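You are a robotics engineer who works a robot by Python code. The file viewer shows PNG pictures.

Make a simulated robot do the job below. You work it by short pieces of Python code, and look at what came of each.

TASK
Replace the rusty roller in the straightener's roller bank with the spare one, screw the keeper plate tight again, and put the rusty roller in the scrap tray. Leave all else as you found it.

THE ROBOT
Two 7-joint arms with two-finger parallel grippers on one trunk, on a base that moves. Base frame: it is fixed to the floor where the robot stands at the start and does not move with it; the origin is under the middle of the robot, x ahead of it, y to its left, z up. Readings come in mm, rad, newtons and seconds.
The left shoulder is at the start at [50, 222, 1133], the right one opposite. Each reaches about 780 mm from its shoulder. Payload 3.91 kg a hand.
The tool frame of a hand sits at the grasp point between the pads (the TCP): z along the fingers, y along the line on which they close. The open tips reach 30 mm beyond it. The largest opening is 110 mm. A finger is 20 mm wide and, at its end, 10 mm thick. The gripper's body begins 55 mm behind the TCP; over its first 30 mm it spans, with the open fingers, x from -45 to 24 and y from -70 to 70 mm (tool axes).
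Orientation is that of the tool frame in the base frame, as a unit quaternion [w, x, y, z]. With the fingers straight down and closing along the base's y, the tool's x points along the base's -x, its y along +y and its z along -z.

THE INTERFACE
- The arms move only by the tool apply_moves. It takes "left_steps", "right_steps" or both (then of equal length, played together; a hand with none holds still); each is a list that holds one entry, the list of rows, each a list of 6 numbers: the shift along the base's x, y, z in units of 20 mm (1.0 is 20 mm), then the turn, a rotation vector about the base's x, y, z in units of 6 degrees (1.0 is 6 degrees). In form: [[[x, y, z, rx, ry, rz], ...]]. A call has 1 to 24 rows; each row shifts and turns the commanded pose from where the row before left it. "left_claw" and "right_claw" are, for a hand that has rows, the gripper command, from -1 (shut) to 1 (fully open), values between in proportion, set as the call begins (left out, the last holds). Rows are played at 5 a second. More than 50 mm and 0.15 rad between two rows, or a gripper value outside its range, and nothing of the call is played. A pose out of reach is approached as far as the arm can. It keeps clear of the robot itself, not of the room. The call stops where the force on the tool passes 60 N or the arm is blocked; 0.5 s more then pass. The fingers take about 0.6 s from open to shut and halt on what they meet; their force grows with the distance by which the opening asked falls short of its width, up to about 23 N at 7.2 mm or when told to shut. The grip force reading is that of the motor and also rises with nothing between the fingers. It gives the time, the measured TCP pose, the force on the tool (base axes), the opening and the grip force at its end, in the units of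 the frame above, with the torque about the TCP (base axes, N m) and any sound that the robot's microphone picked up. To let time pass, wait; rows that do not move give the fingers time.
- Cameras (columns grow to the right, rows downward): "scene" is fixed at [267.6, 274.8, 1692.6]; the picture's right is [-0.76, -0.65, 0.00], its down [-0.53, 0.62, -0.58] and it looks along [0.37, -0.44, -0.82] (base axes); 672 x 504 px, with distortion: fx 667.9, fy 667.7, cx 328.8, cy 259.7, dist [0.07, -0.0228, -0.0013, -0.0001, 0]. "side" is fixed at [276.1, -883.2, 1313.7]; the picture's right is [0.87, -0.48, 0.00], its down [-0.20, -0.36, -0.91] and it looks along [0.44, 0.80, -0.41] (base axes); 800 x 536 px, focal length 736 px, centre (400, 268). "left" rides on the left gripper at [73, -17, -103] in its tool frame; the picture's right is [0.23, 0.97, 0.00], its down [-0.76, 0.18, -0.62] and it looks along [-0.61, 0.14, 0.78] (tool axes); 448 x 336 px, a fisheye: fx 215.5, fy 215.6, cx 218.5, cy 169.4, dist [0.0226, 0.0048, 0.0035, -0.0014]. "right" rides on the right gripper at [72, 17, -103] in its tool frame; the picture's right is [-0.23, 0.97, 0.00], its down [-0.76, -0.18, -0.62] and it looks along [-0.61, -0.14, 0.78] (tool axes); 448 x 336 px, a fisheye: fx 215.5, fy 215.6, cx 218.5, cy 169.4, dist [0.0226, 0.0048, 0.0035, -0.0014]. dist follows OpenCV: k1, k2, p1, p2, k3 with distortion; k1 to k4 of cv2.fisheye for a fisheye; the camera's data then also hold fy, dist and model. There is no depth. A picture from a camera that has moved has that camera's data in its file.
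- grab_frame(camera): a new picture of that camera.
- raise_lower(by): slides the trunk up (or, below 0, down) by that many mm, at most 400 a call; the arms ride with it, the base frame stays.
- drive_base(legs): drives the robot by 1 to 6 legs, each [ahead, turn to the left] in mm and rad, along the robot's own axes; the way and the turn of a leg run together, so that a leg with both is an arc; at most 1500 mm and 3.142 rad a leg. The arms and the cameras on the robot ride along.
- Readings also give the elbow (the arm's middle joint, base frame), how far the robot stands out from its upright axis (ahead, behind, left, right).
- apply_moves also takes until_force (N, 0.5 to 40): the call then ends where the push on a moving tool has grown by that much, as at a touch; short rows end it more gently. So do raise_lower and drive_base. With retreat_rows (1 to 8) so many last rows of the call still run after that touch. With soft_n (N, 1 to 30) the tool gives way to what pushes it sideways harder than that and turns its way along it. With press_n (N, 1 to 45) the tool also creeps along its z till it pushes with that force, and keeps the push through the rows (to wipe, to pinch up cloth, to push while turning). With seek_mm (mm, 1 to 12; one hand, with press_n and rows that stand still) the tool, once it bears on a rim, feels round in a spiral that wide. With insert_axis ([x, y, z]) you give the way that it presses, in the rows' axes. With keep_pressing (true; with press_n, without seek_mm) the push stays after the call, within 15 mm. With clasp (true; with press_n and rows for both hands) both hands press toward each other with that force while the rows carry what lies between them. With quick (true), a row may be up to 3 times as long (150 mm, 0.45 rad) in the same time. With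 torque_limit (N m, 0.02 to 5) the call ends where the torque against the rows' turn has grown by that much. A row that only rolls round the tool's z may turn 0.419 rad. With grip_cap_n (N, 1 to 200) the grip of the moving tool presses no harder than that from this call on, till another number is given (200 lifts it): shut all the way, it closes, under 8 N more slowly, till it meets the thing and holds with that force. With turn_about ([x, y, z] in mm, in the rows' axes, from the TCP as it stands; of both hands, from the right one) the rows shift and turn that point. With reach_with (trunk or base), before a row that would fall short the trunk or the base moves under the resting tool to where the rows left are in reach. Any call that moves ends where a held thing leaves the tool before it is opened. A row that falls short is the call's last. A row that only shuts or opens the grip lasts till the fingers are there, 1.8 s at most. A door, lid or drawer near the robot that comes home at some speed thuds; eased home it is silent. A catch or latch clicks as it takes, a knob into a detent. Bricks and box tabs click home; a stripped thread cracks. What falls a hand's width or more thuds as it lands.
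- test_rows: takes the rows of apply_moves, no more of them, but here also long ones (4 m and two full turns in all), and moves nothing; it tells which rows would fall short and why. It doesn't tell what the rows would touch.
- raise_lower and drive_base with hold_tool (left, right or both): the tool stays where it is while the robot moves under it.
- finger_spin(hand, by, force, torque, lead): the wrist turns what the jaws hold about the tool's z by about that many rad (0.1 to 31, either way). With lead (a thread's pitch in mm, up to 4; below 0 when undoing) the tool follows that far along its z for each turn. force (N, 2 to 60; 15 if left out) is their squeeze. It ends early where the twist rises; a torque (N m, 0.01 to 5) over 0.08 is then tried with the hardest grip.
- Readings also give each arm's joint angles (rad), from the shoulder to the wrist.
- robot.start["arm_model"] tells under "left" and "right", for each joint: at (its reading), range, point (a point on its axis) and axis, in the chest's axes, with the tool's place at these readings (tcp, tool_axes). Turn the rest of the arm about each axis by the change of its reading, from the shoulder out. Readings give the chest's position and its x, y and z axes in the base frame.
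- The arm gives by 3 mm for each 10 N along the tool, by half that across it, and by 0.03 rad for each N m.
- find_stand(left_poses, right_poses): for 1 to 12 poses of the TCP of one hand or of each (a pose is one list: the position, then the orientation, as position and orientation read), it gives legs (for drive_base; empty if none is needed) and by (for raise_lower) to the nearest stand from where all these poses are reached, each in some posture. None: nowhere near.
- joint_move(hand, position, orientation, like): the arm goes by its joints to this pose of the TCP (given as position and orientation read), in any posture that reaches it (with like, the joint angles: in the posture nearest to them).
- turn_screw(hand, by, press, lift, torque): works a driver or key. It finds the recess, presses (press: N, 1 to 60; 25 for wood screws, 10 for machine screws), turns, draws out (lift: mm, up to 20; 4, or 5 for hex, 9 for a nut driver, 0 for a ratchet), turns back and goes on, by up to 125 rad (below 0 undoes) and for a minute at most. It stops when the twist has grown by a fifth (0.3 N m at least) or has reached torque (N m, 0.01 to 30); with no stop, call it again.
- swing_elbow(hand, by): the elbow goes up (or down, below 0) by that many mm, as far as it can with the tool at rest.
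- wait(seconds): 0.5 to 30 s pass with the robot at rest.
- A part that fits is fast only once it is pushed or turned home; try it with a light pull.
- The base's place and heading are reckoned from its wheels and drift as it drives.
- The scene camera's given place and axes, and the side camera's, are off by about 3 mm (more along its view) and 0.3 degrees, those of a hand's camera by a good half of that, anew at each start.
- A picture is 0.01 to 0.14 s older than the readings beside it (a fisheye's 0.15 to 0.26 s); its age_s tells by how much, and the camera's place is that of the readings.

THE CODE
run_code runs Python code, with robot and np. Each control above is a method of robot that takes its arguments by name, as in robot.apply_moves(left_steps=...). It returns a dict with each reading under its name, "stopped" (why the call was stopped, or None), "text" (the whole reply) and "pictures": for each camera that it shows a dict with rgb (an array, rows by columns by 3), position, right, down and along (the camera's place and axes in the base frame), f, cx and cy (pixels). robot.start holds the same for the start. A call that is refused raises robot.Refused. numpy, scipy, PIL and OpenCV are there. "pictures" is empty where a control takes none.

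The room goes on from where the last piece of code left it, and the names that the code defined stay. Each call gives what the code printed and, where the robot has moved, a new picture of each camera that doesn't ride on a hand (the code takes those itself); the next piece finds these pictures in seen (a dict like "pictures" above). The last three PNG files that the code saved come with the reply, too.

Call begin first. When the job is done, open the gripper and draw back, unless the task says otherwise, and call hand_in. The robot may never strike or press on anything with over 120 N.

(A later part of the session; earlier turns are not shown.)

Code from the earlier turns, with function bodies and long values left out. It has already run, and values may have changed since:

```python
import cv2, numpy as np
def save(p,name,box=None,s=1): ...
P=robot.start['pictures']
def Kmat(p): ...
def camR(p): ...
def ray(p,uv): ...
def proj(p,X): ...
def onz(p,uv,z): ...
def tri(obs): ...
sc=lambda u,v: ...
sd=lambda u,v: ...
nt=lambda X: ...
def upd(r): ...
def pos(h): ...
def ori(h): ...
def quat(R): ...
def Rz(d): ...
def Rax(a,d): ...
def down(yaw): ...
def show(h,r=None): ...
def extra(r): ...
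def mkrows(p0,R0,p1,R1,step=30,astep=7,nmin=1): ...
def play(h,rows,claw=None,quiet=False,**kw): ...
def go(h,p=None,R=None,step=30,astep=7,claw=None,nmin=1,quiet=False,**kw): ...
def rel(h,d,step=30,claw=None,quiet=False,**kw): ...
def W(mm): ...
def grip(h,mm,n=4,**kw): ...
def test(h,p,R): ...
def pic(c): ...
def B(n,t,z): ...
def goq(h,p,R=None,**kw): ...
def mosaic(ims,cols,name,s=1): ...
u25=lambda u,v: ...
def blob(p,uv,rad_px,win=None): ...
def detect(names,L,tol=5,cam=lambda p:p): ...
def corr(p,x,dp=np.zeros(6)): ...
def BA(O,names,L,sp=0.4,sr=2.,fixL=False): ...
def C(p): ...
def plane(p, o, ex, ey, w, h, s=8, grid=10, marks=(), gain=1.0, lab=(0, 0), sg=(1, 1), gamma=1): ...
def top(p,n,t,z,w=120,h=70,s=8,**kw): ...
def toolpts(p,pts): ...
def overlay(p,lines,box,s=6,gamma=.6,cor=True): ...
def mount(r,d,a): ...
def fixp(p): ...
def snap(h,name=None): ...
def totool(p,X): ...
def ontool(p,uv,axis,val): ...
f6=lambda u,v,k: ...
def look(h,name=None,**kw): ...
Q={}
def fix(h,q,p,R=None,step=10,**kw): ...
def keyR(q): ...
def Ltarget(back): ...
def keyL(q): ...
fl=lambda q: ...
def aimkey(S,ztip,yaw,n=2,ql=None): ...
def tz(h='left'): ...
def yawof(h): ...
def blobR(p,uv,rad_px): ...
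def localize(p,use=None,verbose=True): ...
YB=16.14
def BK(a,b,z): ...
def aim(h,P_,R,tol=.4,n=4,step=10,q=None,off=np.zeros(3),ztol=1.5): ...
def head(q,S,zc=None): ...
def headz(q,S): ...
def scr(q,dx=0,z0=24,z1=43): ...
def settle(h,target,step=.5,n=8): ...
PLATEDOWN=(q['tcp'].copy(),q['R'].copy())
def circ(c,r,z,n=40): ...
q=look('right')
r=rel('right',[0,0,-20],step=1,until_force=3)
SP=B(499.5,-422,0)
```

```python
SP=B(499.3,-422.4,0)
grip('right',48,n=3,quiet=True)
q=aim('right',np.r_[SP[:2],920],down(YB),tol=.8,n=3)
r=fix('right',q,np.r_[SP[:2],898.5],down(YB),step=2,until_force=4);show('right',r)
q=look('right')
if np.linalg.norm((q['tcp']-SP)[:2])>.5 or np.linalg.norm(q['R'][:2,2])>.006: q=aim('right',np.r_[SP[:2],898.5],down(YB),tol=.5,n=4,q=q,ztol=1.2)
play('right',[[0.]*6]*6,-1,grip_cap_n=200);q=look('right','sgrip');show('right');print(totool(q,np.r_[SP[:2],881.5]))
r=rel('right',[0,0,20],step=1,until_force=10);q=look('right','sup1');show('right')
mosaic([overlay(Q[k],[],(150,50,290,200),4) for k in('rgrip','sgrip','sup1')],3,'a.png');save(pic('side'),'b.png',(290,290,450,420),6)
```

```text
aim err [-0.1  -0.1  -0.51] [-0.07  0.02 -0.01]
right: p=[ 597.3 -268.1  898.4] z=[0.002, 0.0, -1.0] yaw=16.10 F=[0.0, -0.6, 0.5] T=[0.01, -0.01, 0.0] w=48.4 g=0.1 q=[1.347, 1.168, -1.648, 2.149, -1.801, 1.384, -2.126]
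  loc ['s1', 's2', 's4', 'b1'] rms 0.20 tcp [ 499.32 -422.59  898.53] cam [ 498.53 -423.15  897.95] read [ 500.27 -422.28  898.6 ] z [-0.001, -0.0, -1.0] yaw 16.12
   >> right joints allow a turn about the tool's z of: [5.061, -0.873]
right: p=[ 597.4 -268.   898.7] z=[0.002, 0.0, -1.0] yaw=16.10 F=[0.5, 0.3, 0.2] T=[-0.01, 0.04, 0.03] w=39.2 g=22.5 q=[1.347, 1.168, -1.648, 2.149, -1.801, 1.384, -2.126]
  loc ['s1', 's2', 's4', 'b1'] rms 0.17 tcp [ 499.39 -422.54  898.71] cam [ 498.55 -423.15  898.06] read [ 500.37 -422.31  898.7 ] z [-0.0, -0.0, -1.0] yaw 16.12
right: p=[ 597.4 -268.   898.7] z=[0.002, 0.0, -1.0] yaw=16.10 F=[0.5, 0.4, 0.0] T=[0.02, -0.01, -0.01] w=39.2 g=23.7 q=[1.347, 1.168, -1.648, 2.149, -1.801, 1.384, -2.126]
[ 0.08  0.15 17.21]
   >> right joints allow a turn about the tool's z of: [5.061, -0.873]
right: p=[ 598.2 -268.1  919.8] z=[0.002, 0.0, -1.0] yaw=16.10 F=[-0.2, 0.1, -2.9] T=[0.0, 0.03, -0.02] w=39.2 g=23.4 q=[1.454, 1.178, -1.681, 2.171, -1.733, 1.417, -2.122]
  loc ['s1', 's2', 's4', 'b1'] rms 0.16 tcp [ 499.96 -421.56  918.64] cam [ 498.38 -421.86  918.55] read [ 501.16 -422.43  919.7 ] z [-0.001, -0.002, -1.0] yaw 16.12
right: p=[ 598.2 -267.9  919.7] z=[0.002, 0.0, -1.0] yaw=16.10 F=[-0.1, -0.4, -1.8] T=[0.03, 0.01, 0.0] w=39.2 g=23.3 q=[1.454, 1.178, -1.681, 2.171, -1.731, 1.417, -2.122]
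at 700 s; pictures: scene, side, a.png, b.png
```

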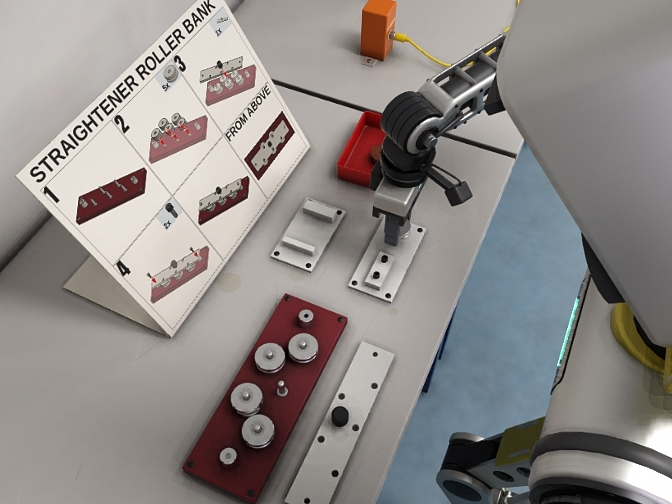

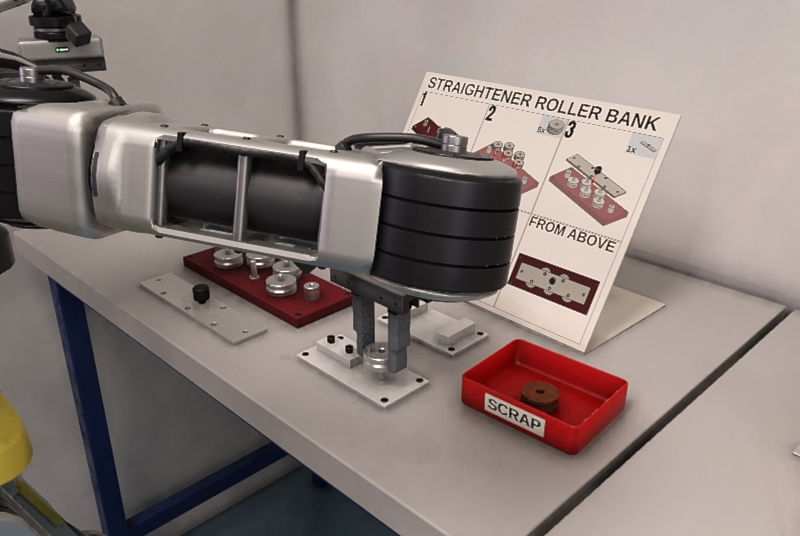

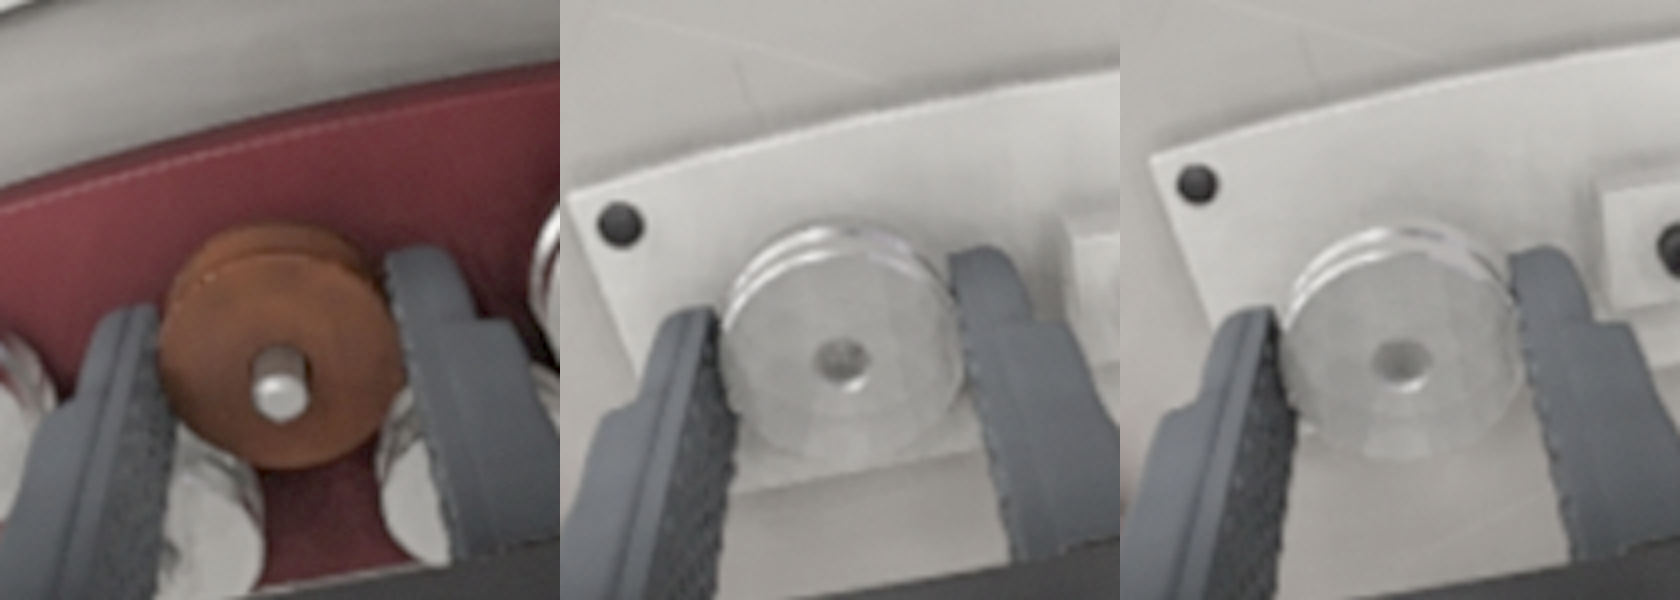

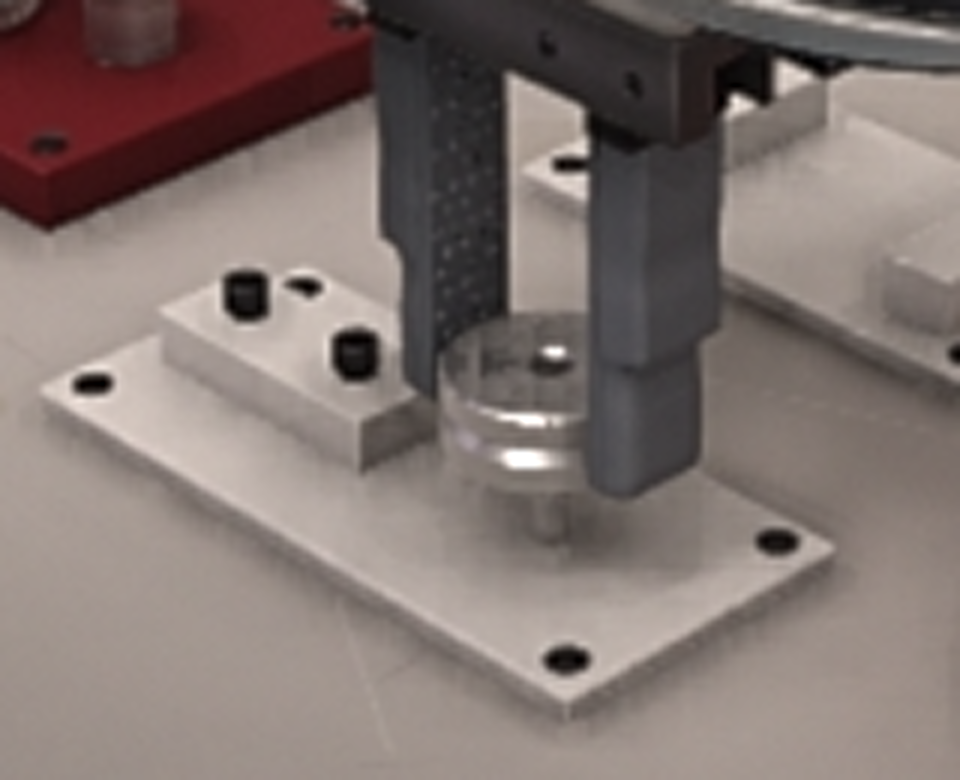

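```python
rel('right',[0,0,55],step=10,quiet=True)
goq('right',BK(-17,0,975),down(YB),step=20);goq('right',BK(-17,0,952),down(YB),step=10)
ROFF=np.array([0,0,33.])
q=aim('right',BK(-16.85,0,906),down(YB),tol=.35,n=8,off=ROFF,ztol=1.5)
s0=pic('side')
r=rel('right',[0,0,-12],step=.7,until_force=3);q=look('right');show('right')
mosaic([overlay(x,[],(220,220,310,300),9,gamma=1) for x in(s0,pic('side'))],2,'b.png')
```

```text
aim err [-0.19  0.78  0.24] [ 0.01  0.08 -0.03]
   aim err [ 0.14 -0.53 -0.5 ] [ 0.    0.01 -0.02]
   aim err [-0.45 -0.43  0.41] [-0.02  0.04 -0.03]
   aim err [-0.45 -0.24  0.23] [-0.03  0.06 -0.02]
   aim err [ 0.59  0.16 -0.26] [-0.03  0.03 -0.03]
   aim err [-0.77  0.71  1.47] [ 0.18 -0.17  0.33]
   aim err [ 1.04 -0.35 -1.32] [-0.02 -0.17  0.27]
   aim err [ 0.05 -1.07  0.09] [-0.12  0.3  -0.22]
   >> right joints allow a turn about the tool's z of: [4.887, -1.222]
right: p=[553.3  35.7 926.6] z=[-0.004, -0.003, -1.0] yaw=15.98 F=[0.7, -0.2, -2.0] T=[0.04, 0.02, 0.02] w=39.2 g=23.1 q=[1.463, 0.12, -1.641, 1.581, -1.676, 1.492, -1.658]
  loc ['s2', 's4', 'k2', 'b3'] rms 0.06 tcp [ 540.96 -116.65  926.63] cam [ 541.79 -116.42  926.82] read [ 541.7  -118.22  926.5 ] z [-0.005, -0.005, -1.0] yaw 15.88
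right: p=[553.3  35.7 926.5] z=[-0.004, -0.003, -1.0] yaw=15.98 F=[1.6, -0.3, -1.3] T=[0.0, -0.05, -0.01] w=39.2 g=22.9 q=[1.463, 0.12, -1.641, 1.583, -1.676, 1.492, -1.658]
at 719 s; pictures: scene, side, b.png
```

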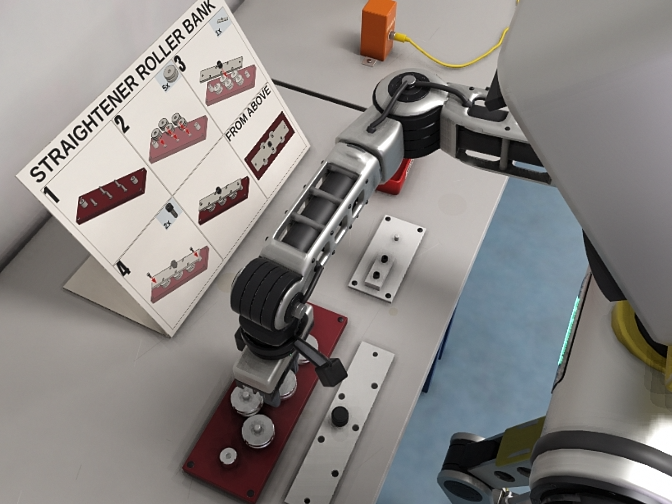

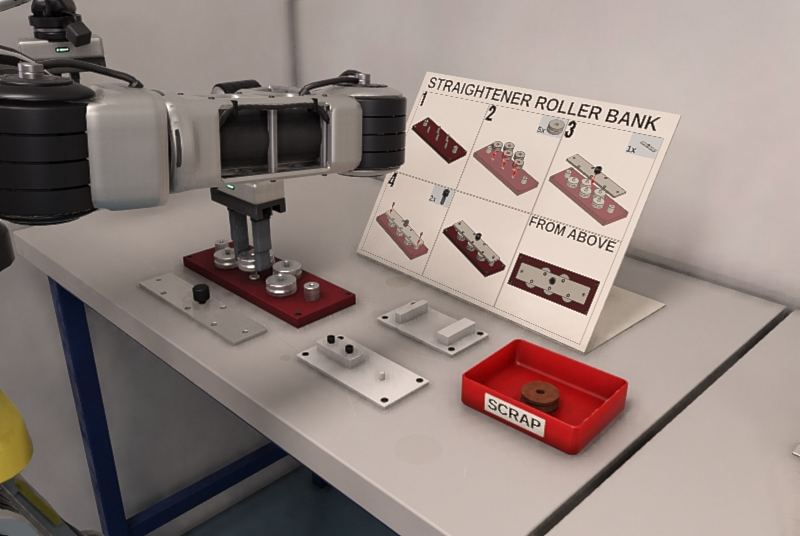

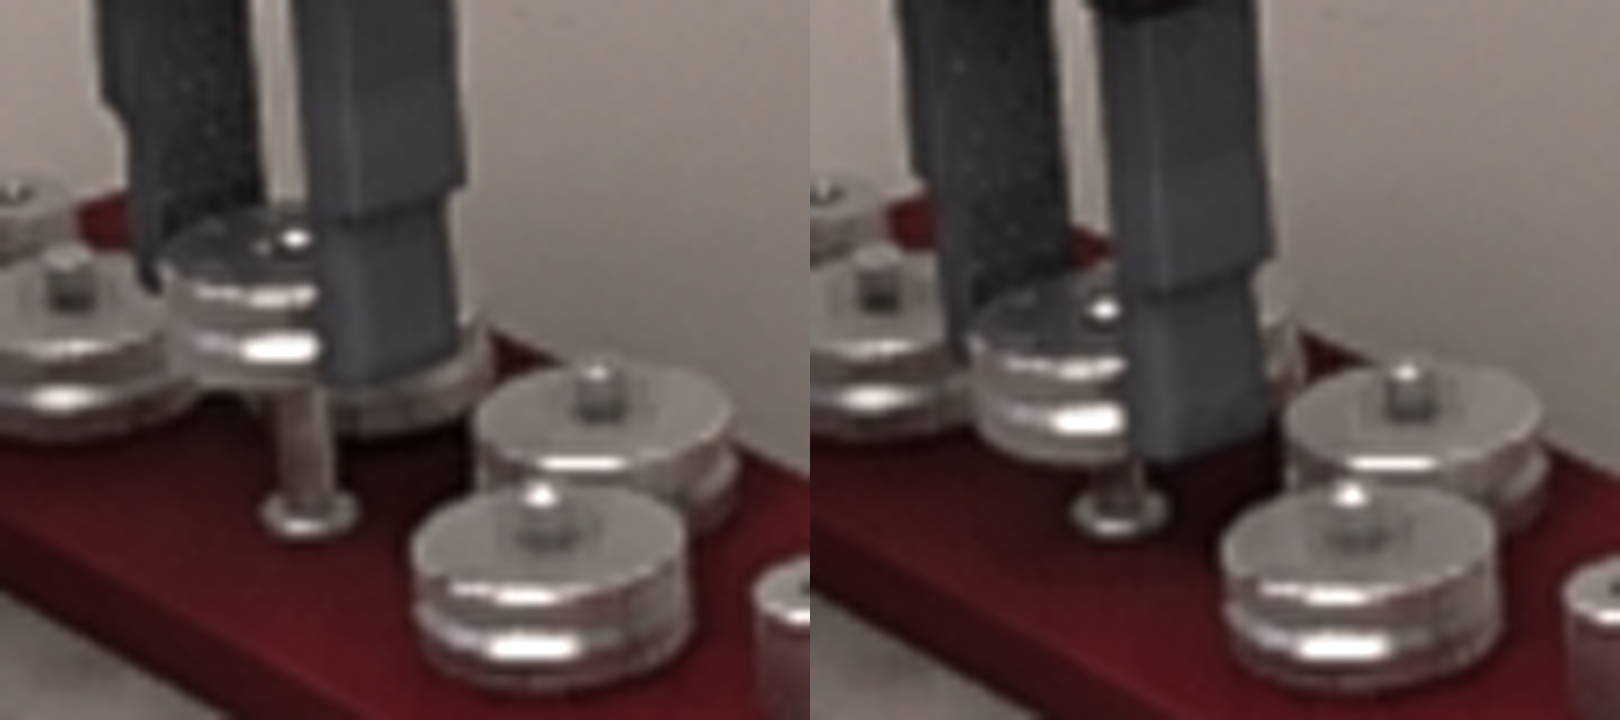

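```python
r=rel('right',[0,0,-21],step=.9,until_force=4);q=look('right');show('right')
if q['tcp'][2]<911:
    settle('right',0,n=3)
    grip('right',49,n=4);q=look('right','sdown')
    rel('right',[0,0,55],step=6,quiet=True);q=look('right','o4')
    mosaic([overlay(Q[k],[],(110,50,330,220),4) for k in('rpre','sdown')],2,'a.png')
save(pic('side'),'b.png',(170,190,370,340),6)
```

```text
>> right joints allow a turn about the tool's z of: [4.887, -1.222] | stopped in row 21 (right hand): the force on the tool changed by as much as was asked; the commanded pose now lies on the row's line, as far along as the tool got
right: p=[552.8  36.3 911.2] z=[-0.004, -0.003, -1.0] yaw=15.98 F=[-0.3, 0.1, 1.0] T=[-0.03, 0.0, 0.02] w=39.2 g=22.8 q=[1.436, 0.119, -1.663, 1.569, -1.702, 1.464, -1.663] STOPPED: stopped in row 21 (right hand): the force on the tool changed by as much as was asked; the commanded pose now lies on the row's line, as far along as the tool got
  loc ['s4', 'k2', 'b1'] rms 0.06 tcp [ 540.91 -116.12  911.31] cam [ 540.75 -116.63  911.95] read [ 541.39 -117.51  911.2 ] z [-0.007, -0.002, -1.0] yaw 15.87
right: p=[552.8  36.3 911.2] z=[-0.004, -0.003, -1.0] yaw=15.98 F=[-0.4, 0.5, 0.3] T=[0.01, -0.02, 0.02] w=39.2 g=23.0 q=[1.436, 0.119, -1.663, 1.569, -1.702, 1.464, -1.663]
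at 724 s; pictures: scene, side, b.png
```

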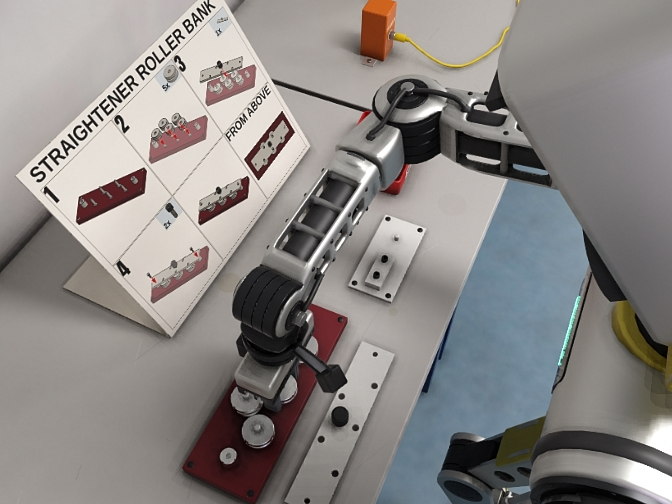

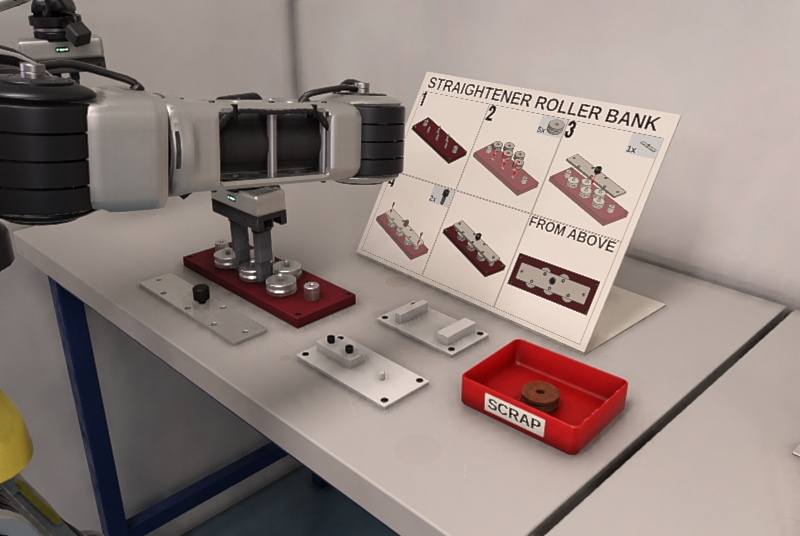

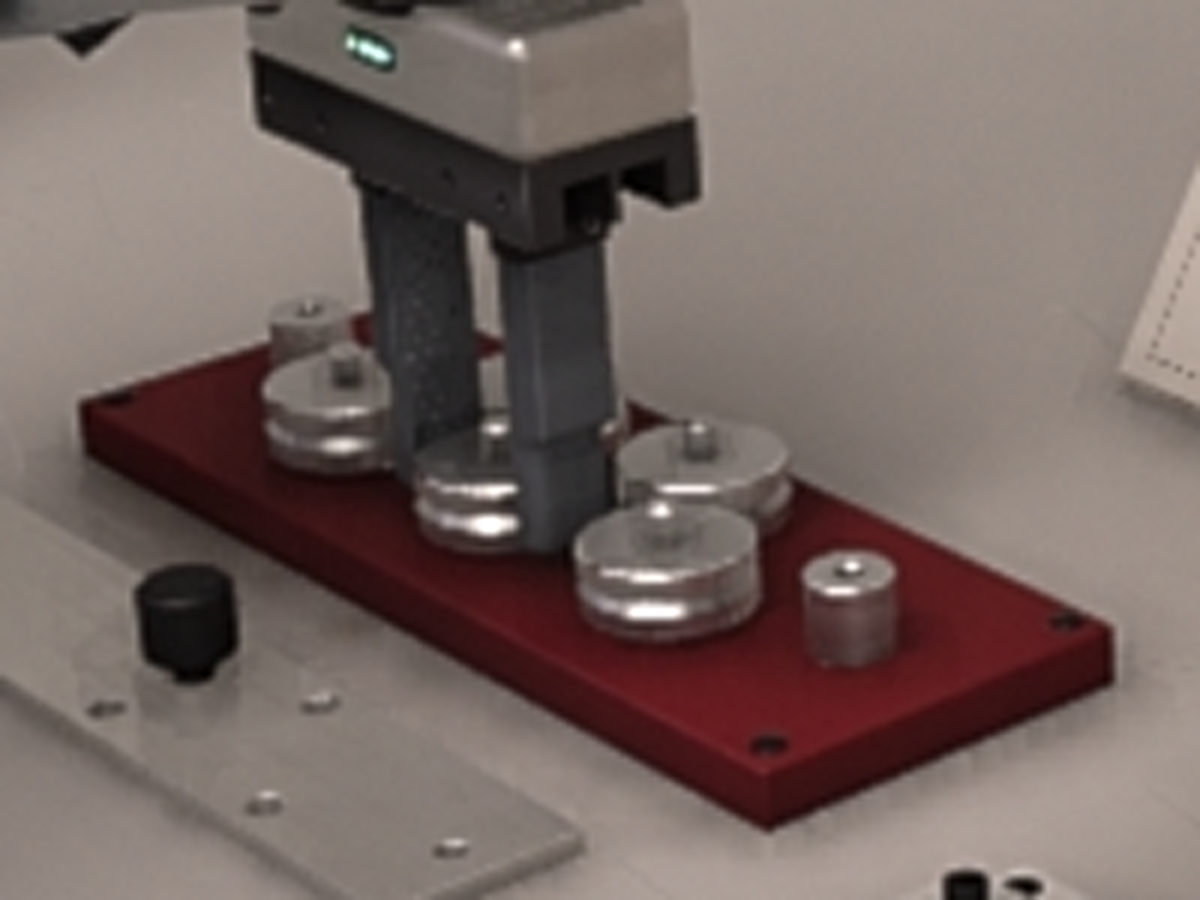

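```python
grip('right',49,n=4);q=look('right','sdown')
rel('right',[0,0,58],step=6,quiet=True);q=look('right','o4')
mosaic([top(Q[k],557,-117,892.5,200,90,6,marks=[(BK(a,b,0),20) for a,b in((-17,0),(-17,64),(-17,-64),(17,32),(17,-32))]) for k in('o1','o4')],1,'a.png')
s=pic('side');mosaic([overlay(x,[],(200,235,330,310),7,gamma=1) for x in(P['side'],s)],2,'b.png')
```

```text
>> right joints allow a turn about the tool's z of: [4.887, -1.222]
right: p=[552.8  36.3 911.2] z=[-0.004, -0.003, -1.0] yaw=15.98 F=[-0.2, 0.9, 0.2] T=[0.02, 0.0, 0.02] w=49.4 g=0.2 q=[1.436, 0.119, -1.663, 1.569, -1.702, 1.464, -1.663]
  loc ['s4', 'k2'] rms 0.03 tcp [ 541.06 -116.12  911.29] cam [ 540.83 -116.66  911.94] read [ 541.48 -117.53  911.2 ] z [-0.007, -0.002, -1.0] yaw 15.86
  loc ['s2', 's4', 'k2', 'b1', 'b2', 'b3', 'b4'] rms 0.10 tcp [ 541.02 -116.29  967.91] cam [ 540.73 -116.38  967.88] read [ 543.03 -117.56  968.3 ] z [-0.004, -0.002, -1.0] yaw 15.91
at 729 s; pictures: scene, side, a.png, b.png
```

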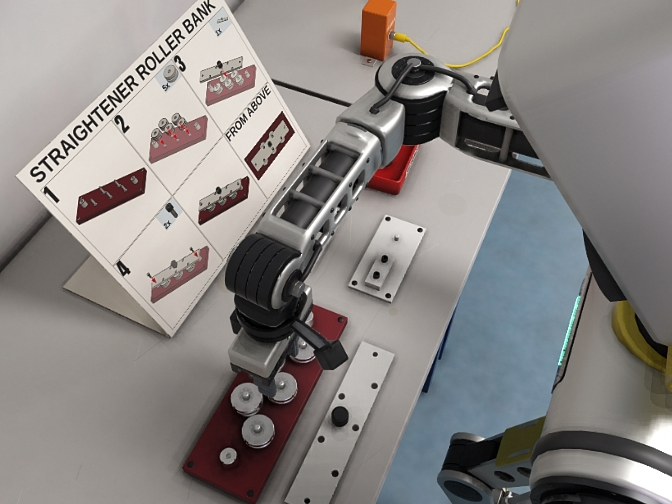

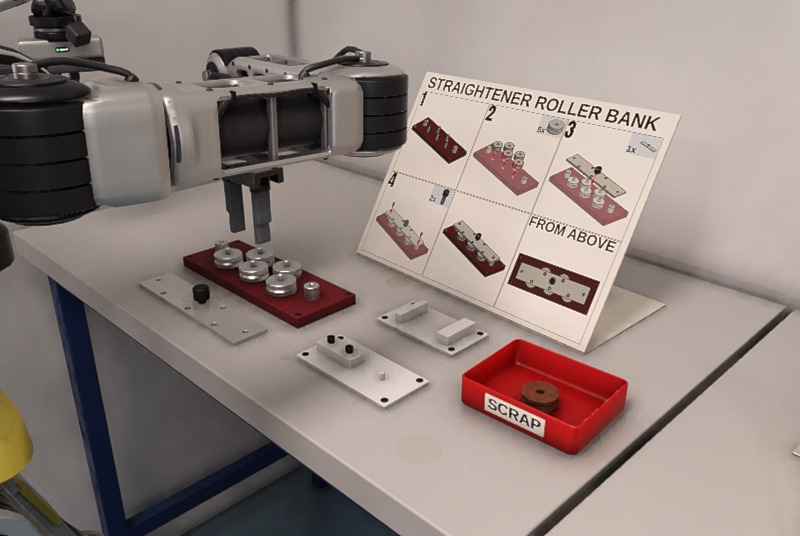

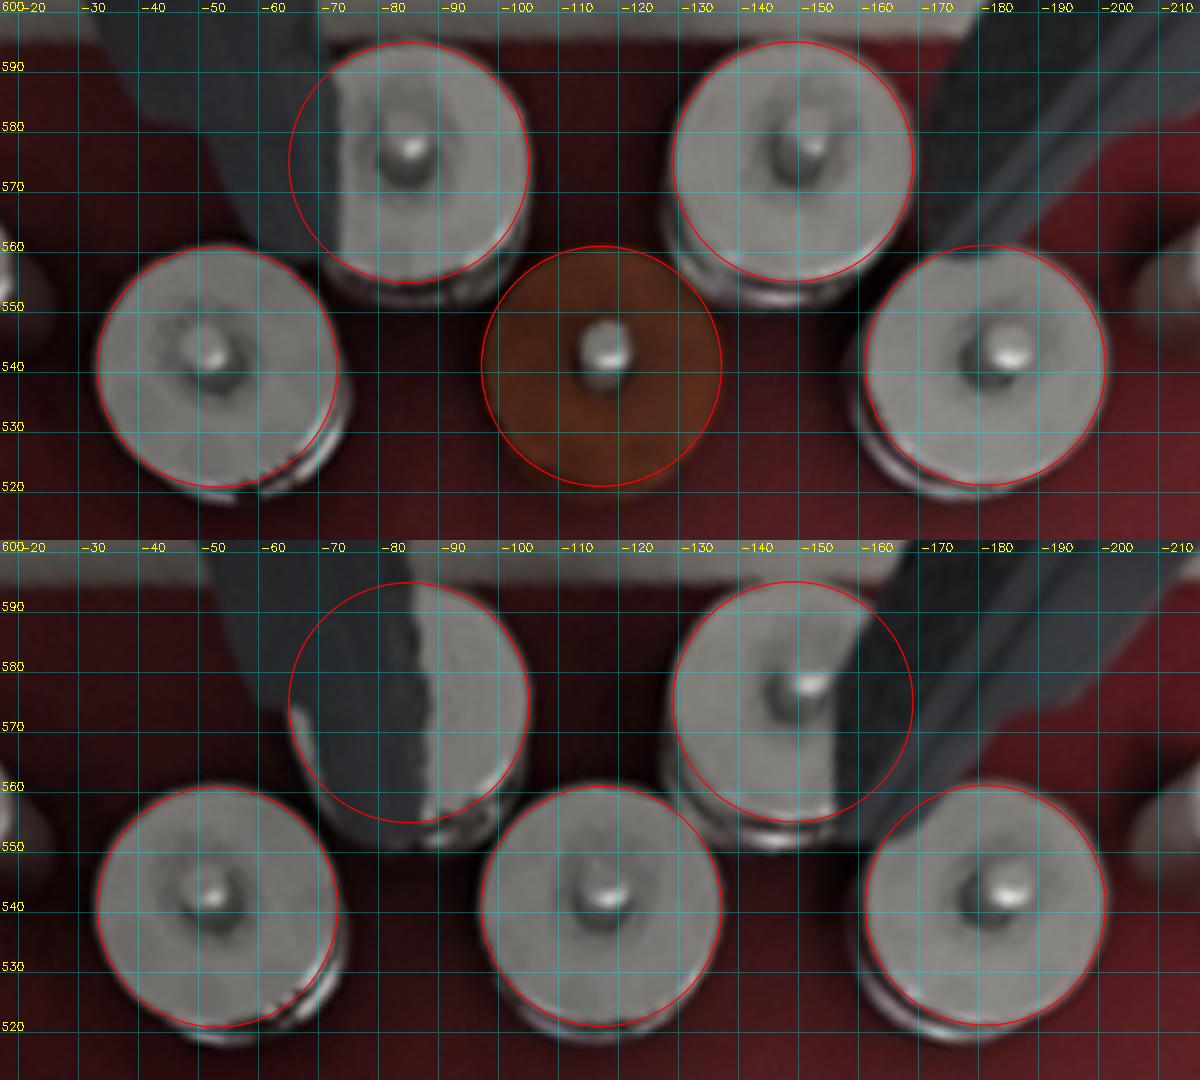

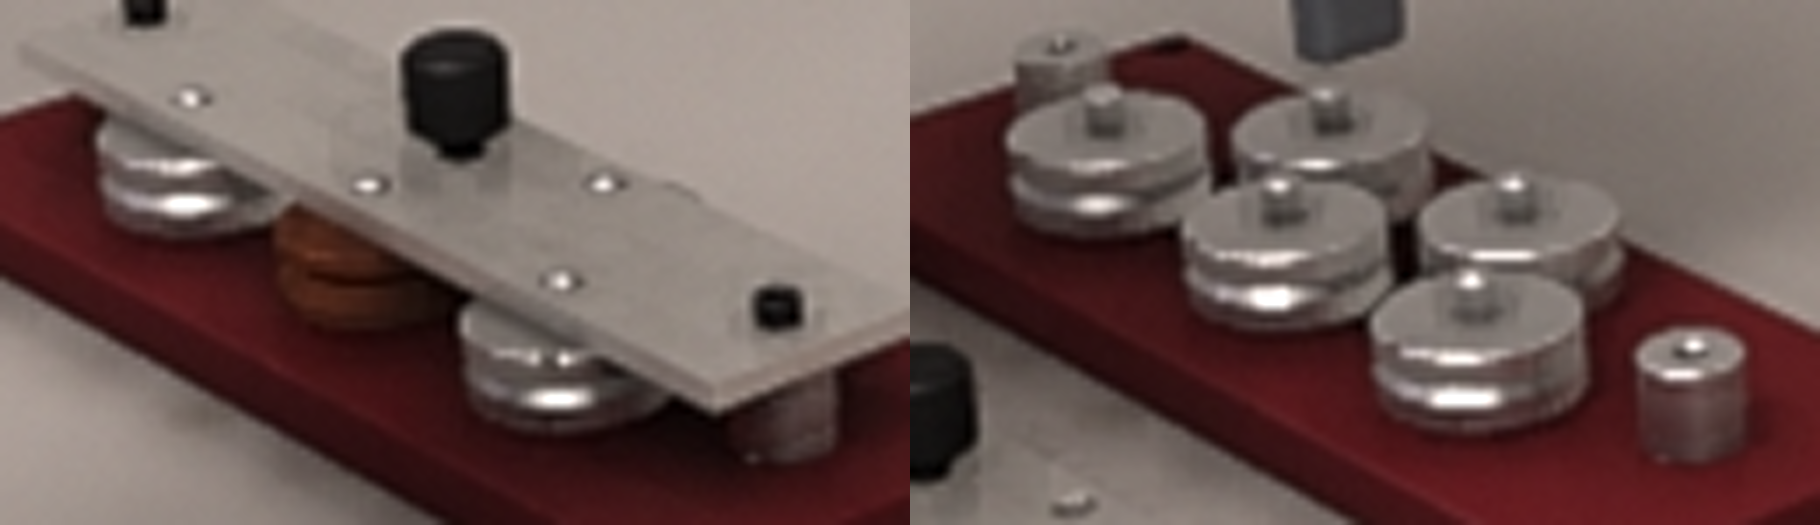

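```python
def rectool(q,z=33.,s=3):
    return plane(q,toolpts(q,[[5,0,z]])[0],q['R'][:,1],-q['R'][:,0],260,70,s,grid=0)
HOL=[(5,108,3.2),(5,-108,3.2),(22,64,4.5),(22,0,4.5),(22,-64,4.5)]
def plateoff(q,ref,z=33.,s=6):
    A=plane(ref,toolpts(ref,[[5,0,z]])[0],ref['R'][:,1],-ref['R'][:,0],260,70,s,grid=0).astype(np.float32).mean(2)
    Bm=plane(q,toolpts(q,[[5,0,z]])[0],q['R'][:,1],-q['R'][:,0],260,70,s,grid=0).astype(np.float32).mean(2)
    pts=[];ds=[]
    for x,y,rr in HOL:
        u=int((y+130)*s);v=int((-(x-5)+35)*s);w=int((rr+2.5)*s);m=int(3*s)
        T=A[v-w:v+w,u-w:u+w];I=Bm[v-w-m:v+w+m,u-w-m:u+w+m]
        c=cv2.matchTemplate(I,T,cv2.TM_CCOEFF_NORMED);j,i=np.unravel_index(c.argmax(),c.shape)
        def sub(a,b,c_): return .5*(a-c_)/(a-2*b+c_)
        di=i-m+(sub(c[j,i-1],c[j,i],c[j,i+1]) if 0<i<2*m else 0);dj=j-m+(sub(c[j-1,i],c[j,i],c[j+1,i]) if 0<j<2*m else 0)
        pts.append((x,y));ds.append((-dj/s,di/s));print('   hole',x,y,'d %.2f %.2f'%ds[-1],'c %.2f'%c.max())
    M=[];b=[]
    for (x,y),(dx,dy) in zip(pts,ds): M+=[[1,0,-y],[0,1,x]];b+=[dx,dy]
    v=np.linalg.lstsq(np.array(M,float),np.array(b),rcond=None)[0];print('  plate offset in tool: dx %.2f dy %.2f rot %.2f deg'%(v[0],v[1],np.degrees(v[2])));return v
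pd,Rd=PLATEDOWN
goq('right',np.r_[pd[:2],968],down(YB),claw=W(34));goq('right',np.r_[pd[:2],935],down(YB),step=12)
q=aim('right',np.r_[pd[:2],925],down(16.0),tol=1,n=2)
r=fix('right',q,np.r_[pd[:2],899.7],down(16.0),step=3,until_force=4);q=look('right');v=plateoff(q,Q['kdown'])
for i in range(4):
    if abs(v[1])<.4 and abs(v[0])<.6 and abs(q['tcp'][2]-899.7)<.8: break
    d=q['R']@np.r_[v[:2],0];d[2]=899.7-q['tcp'][2]
    rel('right',d,quiet=True);q=look('right');v=plateoff(q,Q['kdown'])
play('right',[[0.]*6]*4,W(23),quiet=True,grip_cap_n=200)
play('right',[[0.]*6]*6,-1,grip_cap_n=200);q=look('right','kgrip2');v=plateoff(q,Q['kdown'])
mosaic([rectool(Q['kgrip'],s=5),rectool(Q['kdown'],s=5),rectool(q,s=5)],1,'a.png')
```

```text
aim err [-1.07  1.88  1.04] [ 0.03  0.1  -0.02]
   aim err [ 0.77 -0.62 -0.2 ] [ 0.2  -0.39 -0.2 ]
  loc ['s2', 's4', 'b3'] rms 0.06 tcp [ 456.52 -116.86  898.77] cam [ 456.13 -116.8   898.75] read [ 457.46 -116.32  899.4 ] z [-0.002, -0.003, -1.0] yaw 15.94
   hole 5 108 d -0.69 0.61 c 0.98
   hole 5 -108 d -0.87 0.05 c 1.00
   hole 22 64 d -0.54 0.42 c 0.99
   hole 22 0 d -0.61 0.08 c 0.99
   hole 22 -64 d -0.82 -0.00 c 1.00
  plate offset in tool: dx -0.71 dy 0.25 rot -0.07 deg
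  loc ['s2', 's4'] rms 0.04 tcp [ 457.69 -116.17  901.31] cam [ 458.01 -116.19  901.81] read [ 458.32 -116.57  900.3 ] z [-0.003, -0.0, -1.0] yaw 15.88
   hole 5 108 d 1.48 0.23 c 0.99
   hole 5 -108 d 1.20 1.60 c 0.99
   hole 22 64 d 1.41 0.41 c 0.99
   hole 22 0 d 1.37 0.64 c 0.99
   hole 22 -64 d 1.13 1.26 c 0.99
  plate offset in tool: dx 1.32 dy 0.85 rot -0.09 deg
  loc ['s2', 's4'] rms 0.04 tcp [ 456.05 -115.05  899.77] cam [ 455.44 -115.21  899.41] read [ 456.72 -116.01  899.5 ] z [-0.004, -0.001, -1.0] yaw 15.90
   hole 5 108 d -0.94 -0.57 c 0.97
   hole 5 -108 d -1.08 -0.85 c 1.00
   hole 22 64 d -0.85 -0.66 c 1.00
   hole 22 0 d -0.87 -0.80 c 0.99
   hole 22 -64 d -1.07 -0.97 c 0.99
  plate offset in tool: dx -0.96 dy -0.76 rot -0.06 deg
  loc ['s2', 's4'] rms 0.03 tcp [ 456.56 -116.59  898.43] cam [ 456.27 -116.91  898.55] read [ 457.03 -117.45  898.1 ] z [-0.004, -0.001, -1.0] yaw 15.91
   hole 5 108 d -1.03 1.30 c 1.00
   hole 5 -108 d -1.18 -0.71 c 1.00
   hole 22 64 d -0.81 0.80 c 0.99
   hole 22 0 d -0.86 0.02 c 0.99
   hole 22 -64 d -0.98 -0.49 c 1.00
  plate offset in tool: dx -0.97 dy 0.20 rot -0.06 deg
  loc ['s2', 's4'] rms 0.06 tcp [ 457.52 -116.01  899.41] cam [ 457.09 -116.13  899.01] read [ 458.06 -116.39  899.7 ] z [-0.003, -0.001, -1.0] yaw 15.87
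   hole 5 108 d 0.51 0.16 c 0.99
   hole 5 -108 d 0.23 -0.23 c 1.00
   hole 22 64 d 0.48 -0.10 c 0.99
   hole 22 0 d 0.43 -0.36 c 0.99
   hole 22 -64 d 0.26 -0.35 c 0.99
  plate offset in tool: dx 0.38 dy -0.15 rot -0.09 deg
   >> right joints allow a turn about the tool's z of: [4.538, -1.571]
right: p=[472.8  14.7 899.6] z=[-0.002, -0.0, -1.0] yaw=15.74 F=[-0.1, -0.4, -0.2] T=[-0.02, 0.0, -0.04] w=20.9 g=22.7 q=[1.412, 0.119, -1.719, 1.847, -1.766, 1.457, -1.377]
  loc ['s2', 's4'] rms 0.03 tcp [ 458.14 -115.92  899.25] cam [ 457.65 -116.    898.91] read [ 458.53 -116.21  899.6 ] z [-0.003, -0.001, -1.0] yaw 15.87
   hole 5 108 d 0.84 0.44 c 0.99
   hole 5 -108 d 0.57 -0.08 c 0.99
   hole 22 64 d 0.99 0.19 c 0.99
   hole 22 0 d 0.88 -0.20 c 0.99
   hole 22 -64 d 0.77 -0.19 c 1.00
  plate offset in tool: dx 0.81 dy 0.06 rot -0.09 deg
at 744 s; pictures: scene, side, a.png
```

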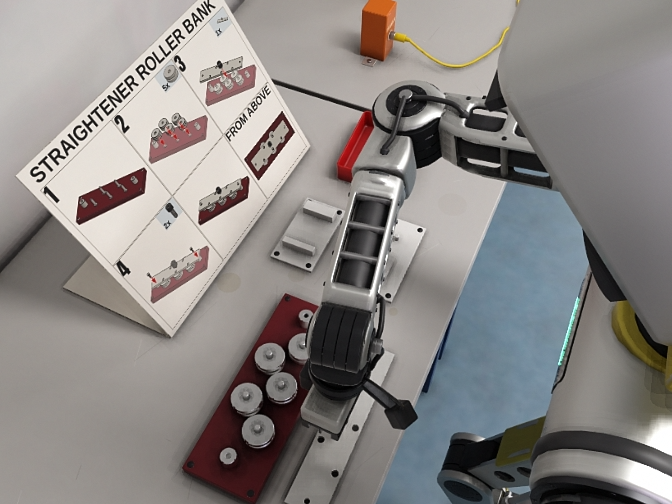

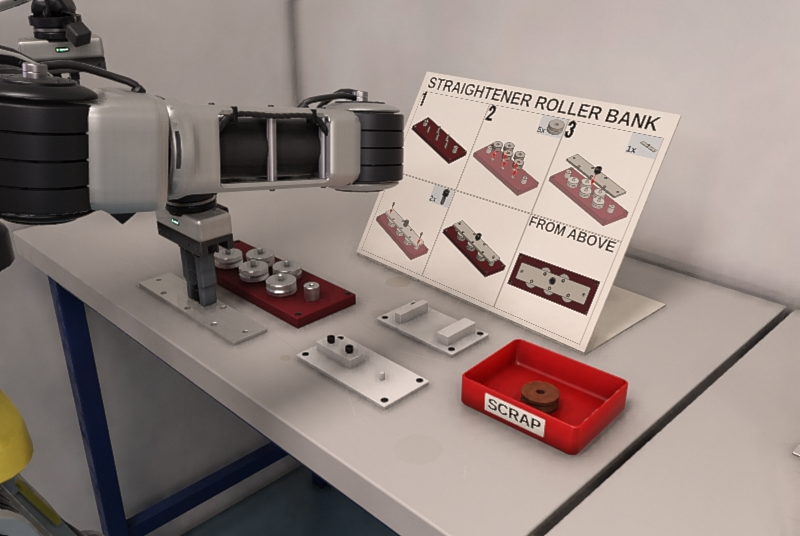

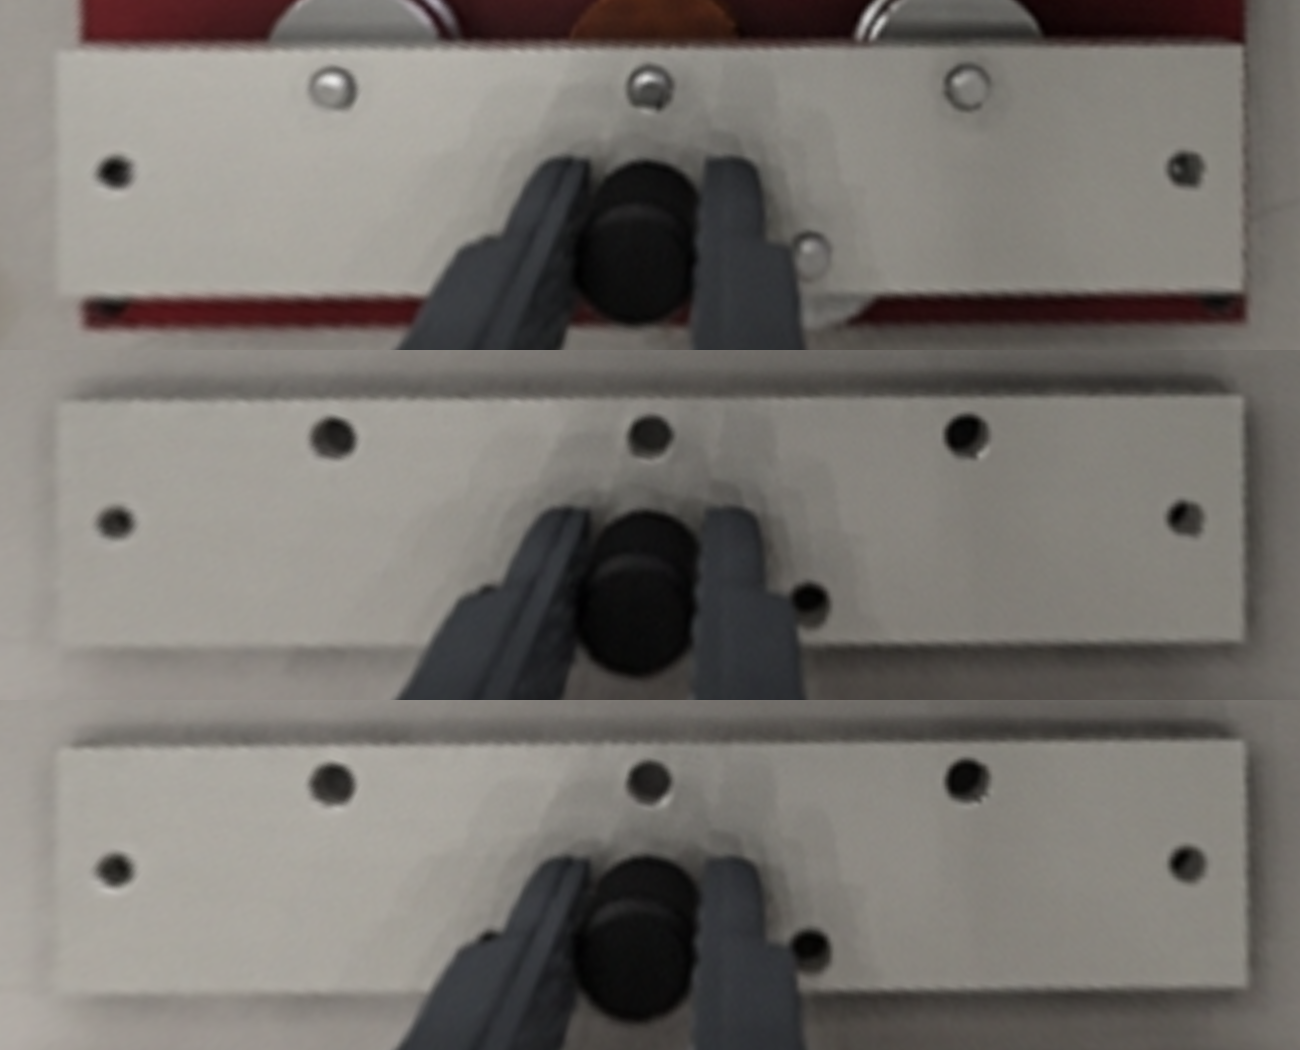

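```python
rel('right',[0,0,10],step=2,quiet=True);rel('right',[0,0,60],step=10,quiet=True)
TP=B(563.85,-117.15,0)
goq('right',np.r_[TP[:2],968],down(15.9),step=15);goq('right',np.r_[TP[:2],952],down(15.9),step=8)
q=look('right');v=plateoff(q,Q['kdown'])
q=aim('right',np.r_[TP[:2],944],down(15.9),tol=.45,n=8,ztol=1.5,q=q)
r=rel('right',[0,0,-13],step=.6,until_force=4);q=look('right','kback');show('right')
mosaic([rectool(Q['kgrip'],s=5),rectool(q,s=5)],1,'a.png')
s=pic('side');mosaic([overlay(x,[],(200,225,340,310),6,gamma=1) for x in(P['side'],s)],2,'b.png')
```

```text
loc ['s2', 's4', 'k2', 'b1', 'b3'] rms 0.11 tcp [ 563.53 -116.6   952.62] cam [ 563.04 -116.79  953.35] read [ 562.84 -117.42  952.5 ] z [-0.002, -0.001, -1.0] yaw 16.45
   hole 5 108 d 0.71 0.33 c 0.98
   hole 5 -108 d 0.36 -0.79 c 0.93
   hole 22 64 d 1.03 0.09 c 0.99
   hole 22 0 d 0.98 -0.12 c 0.99
   hole 22 -64 d 0.82 -0.14 c 1.00
  plate offset in tool: dx 0.78 dy -0.11 rot -0.09 deg
   aim err [-0.8  -0.26  0.16] [-0.14  0.09  0.03]
   aim err [0.11 0.33 0.57] [-0.12  0.11  0.08]
   >> right joints allow a turn about the tool's z of: [4.712, -1.222] | stopped in row 20 (right hand): the force on the tool changed by as much as was asked; the commanded pose now lies on the row's line, as far along as the tool got
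right: p=[576.1  44.2 934.7] z=[-0.003, -0.005, -1.0] yaw=15.87 F=[0.4, -1.2, -1.5] T=[-0.03, -0.02, 0.02] w=20.9 g=23.5 q=[1.477, 0.106, -1.627, 1.489, -1.656, 1.501, -1.738] STOPPED: stopped in row 20 (right hand): the force on the tool changed by as much as was asked; the commanded pose now lies on the row's line, as far along as the tool got
  loc ['s2', 's4', 'k2', 'k4', 'b3'] rms 0.16 tcp [ 563.73 -116.46  934.12] cam [ 564.   -116.66  935.63] read [ 565.58 -116.23  934.6 ] z [0.002, -0.001, -1.0] yaw 15.98
right: p=[575.7  44.2 934.6] z=[0.006, 0.001, -1.0] yaw=15.98 F=[-0.3, 0.2, 0.2] T=[-0.1, 0.03, -0.04] w=20.9 g=23.1 q=[1.477, 0.108, -1.628, 1.497, -1.663, 1.496, -1.733]
at 757 s; pictures: scene, side, a.png, b.png
```

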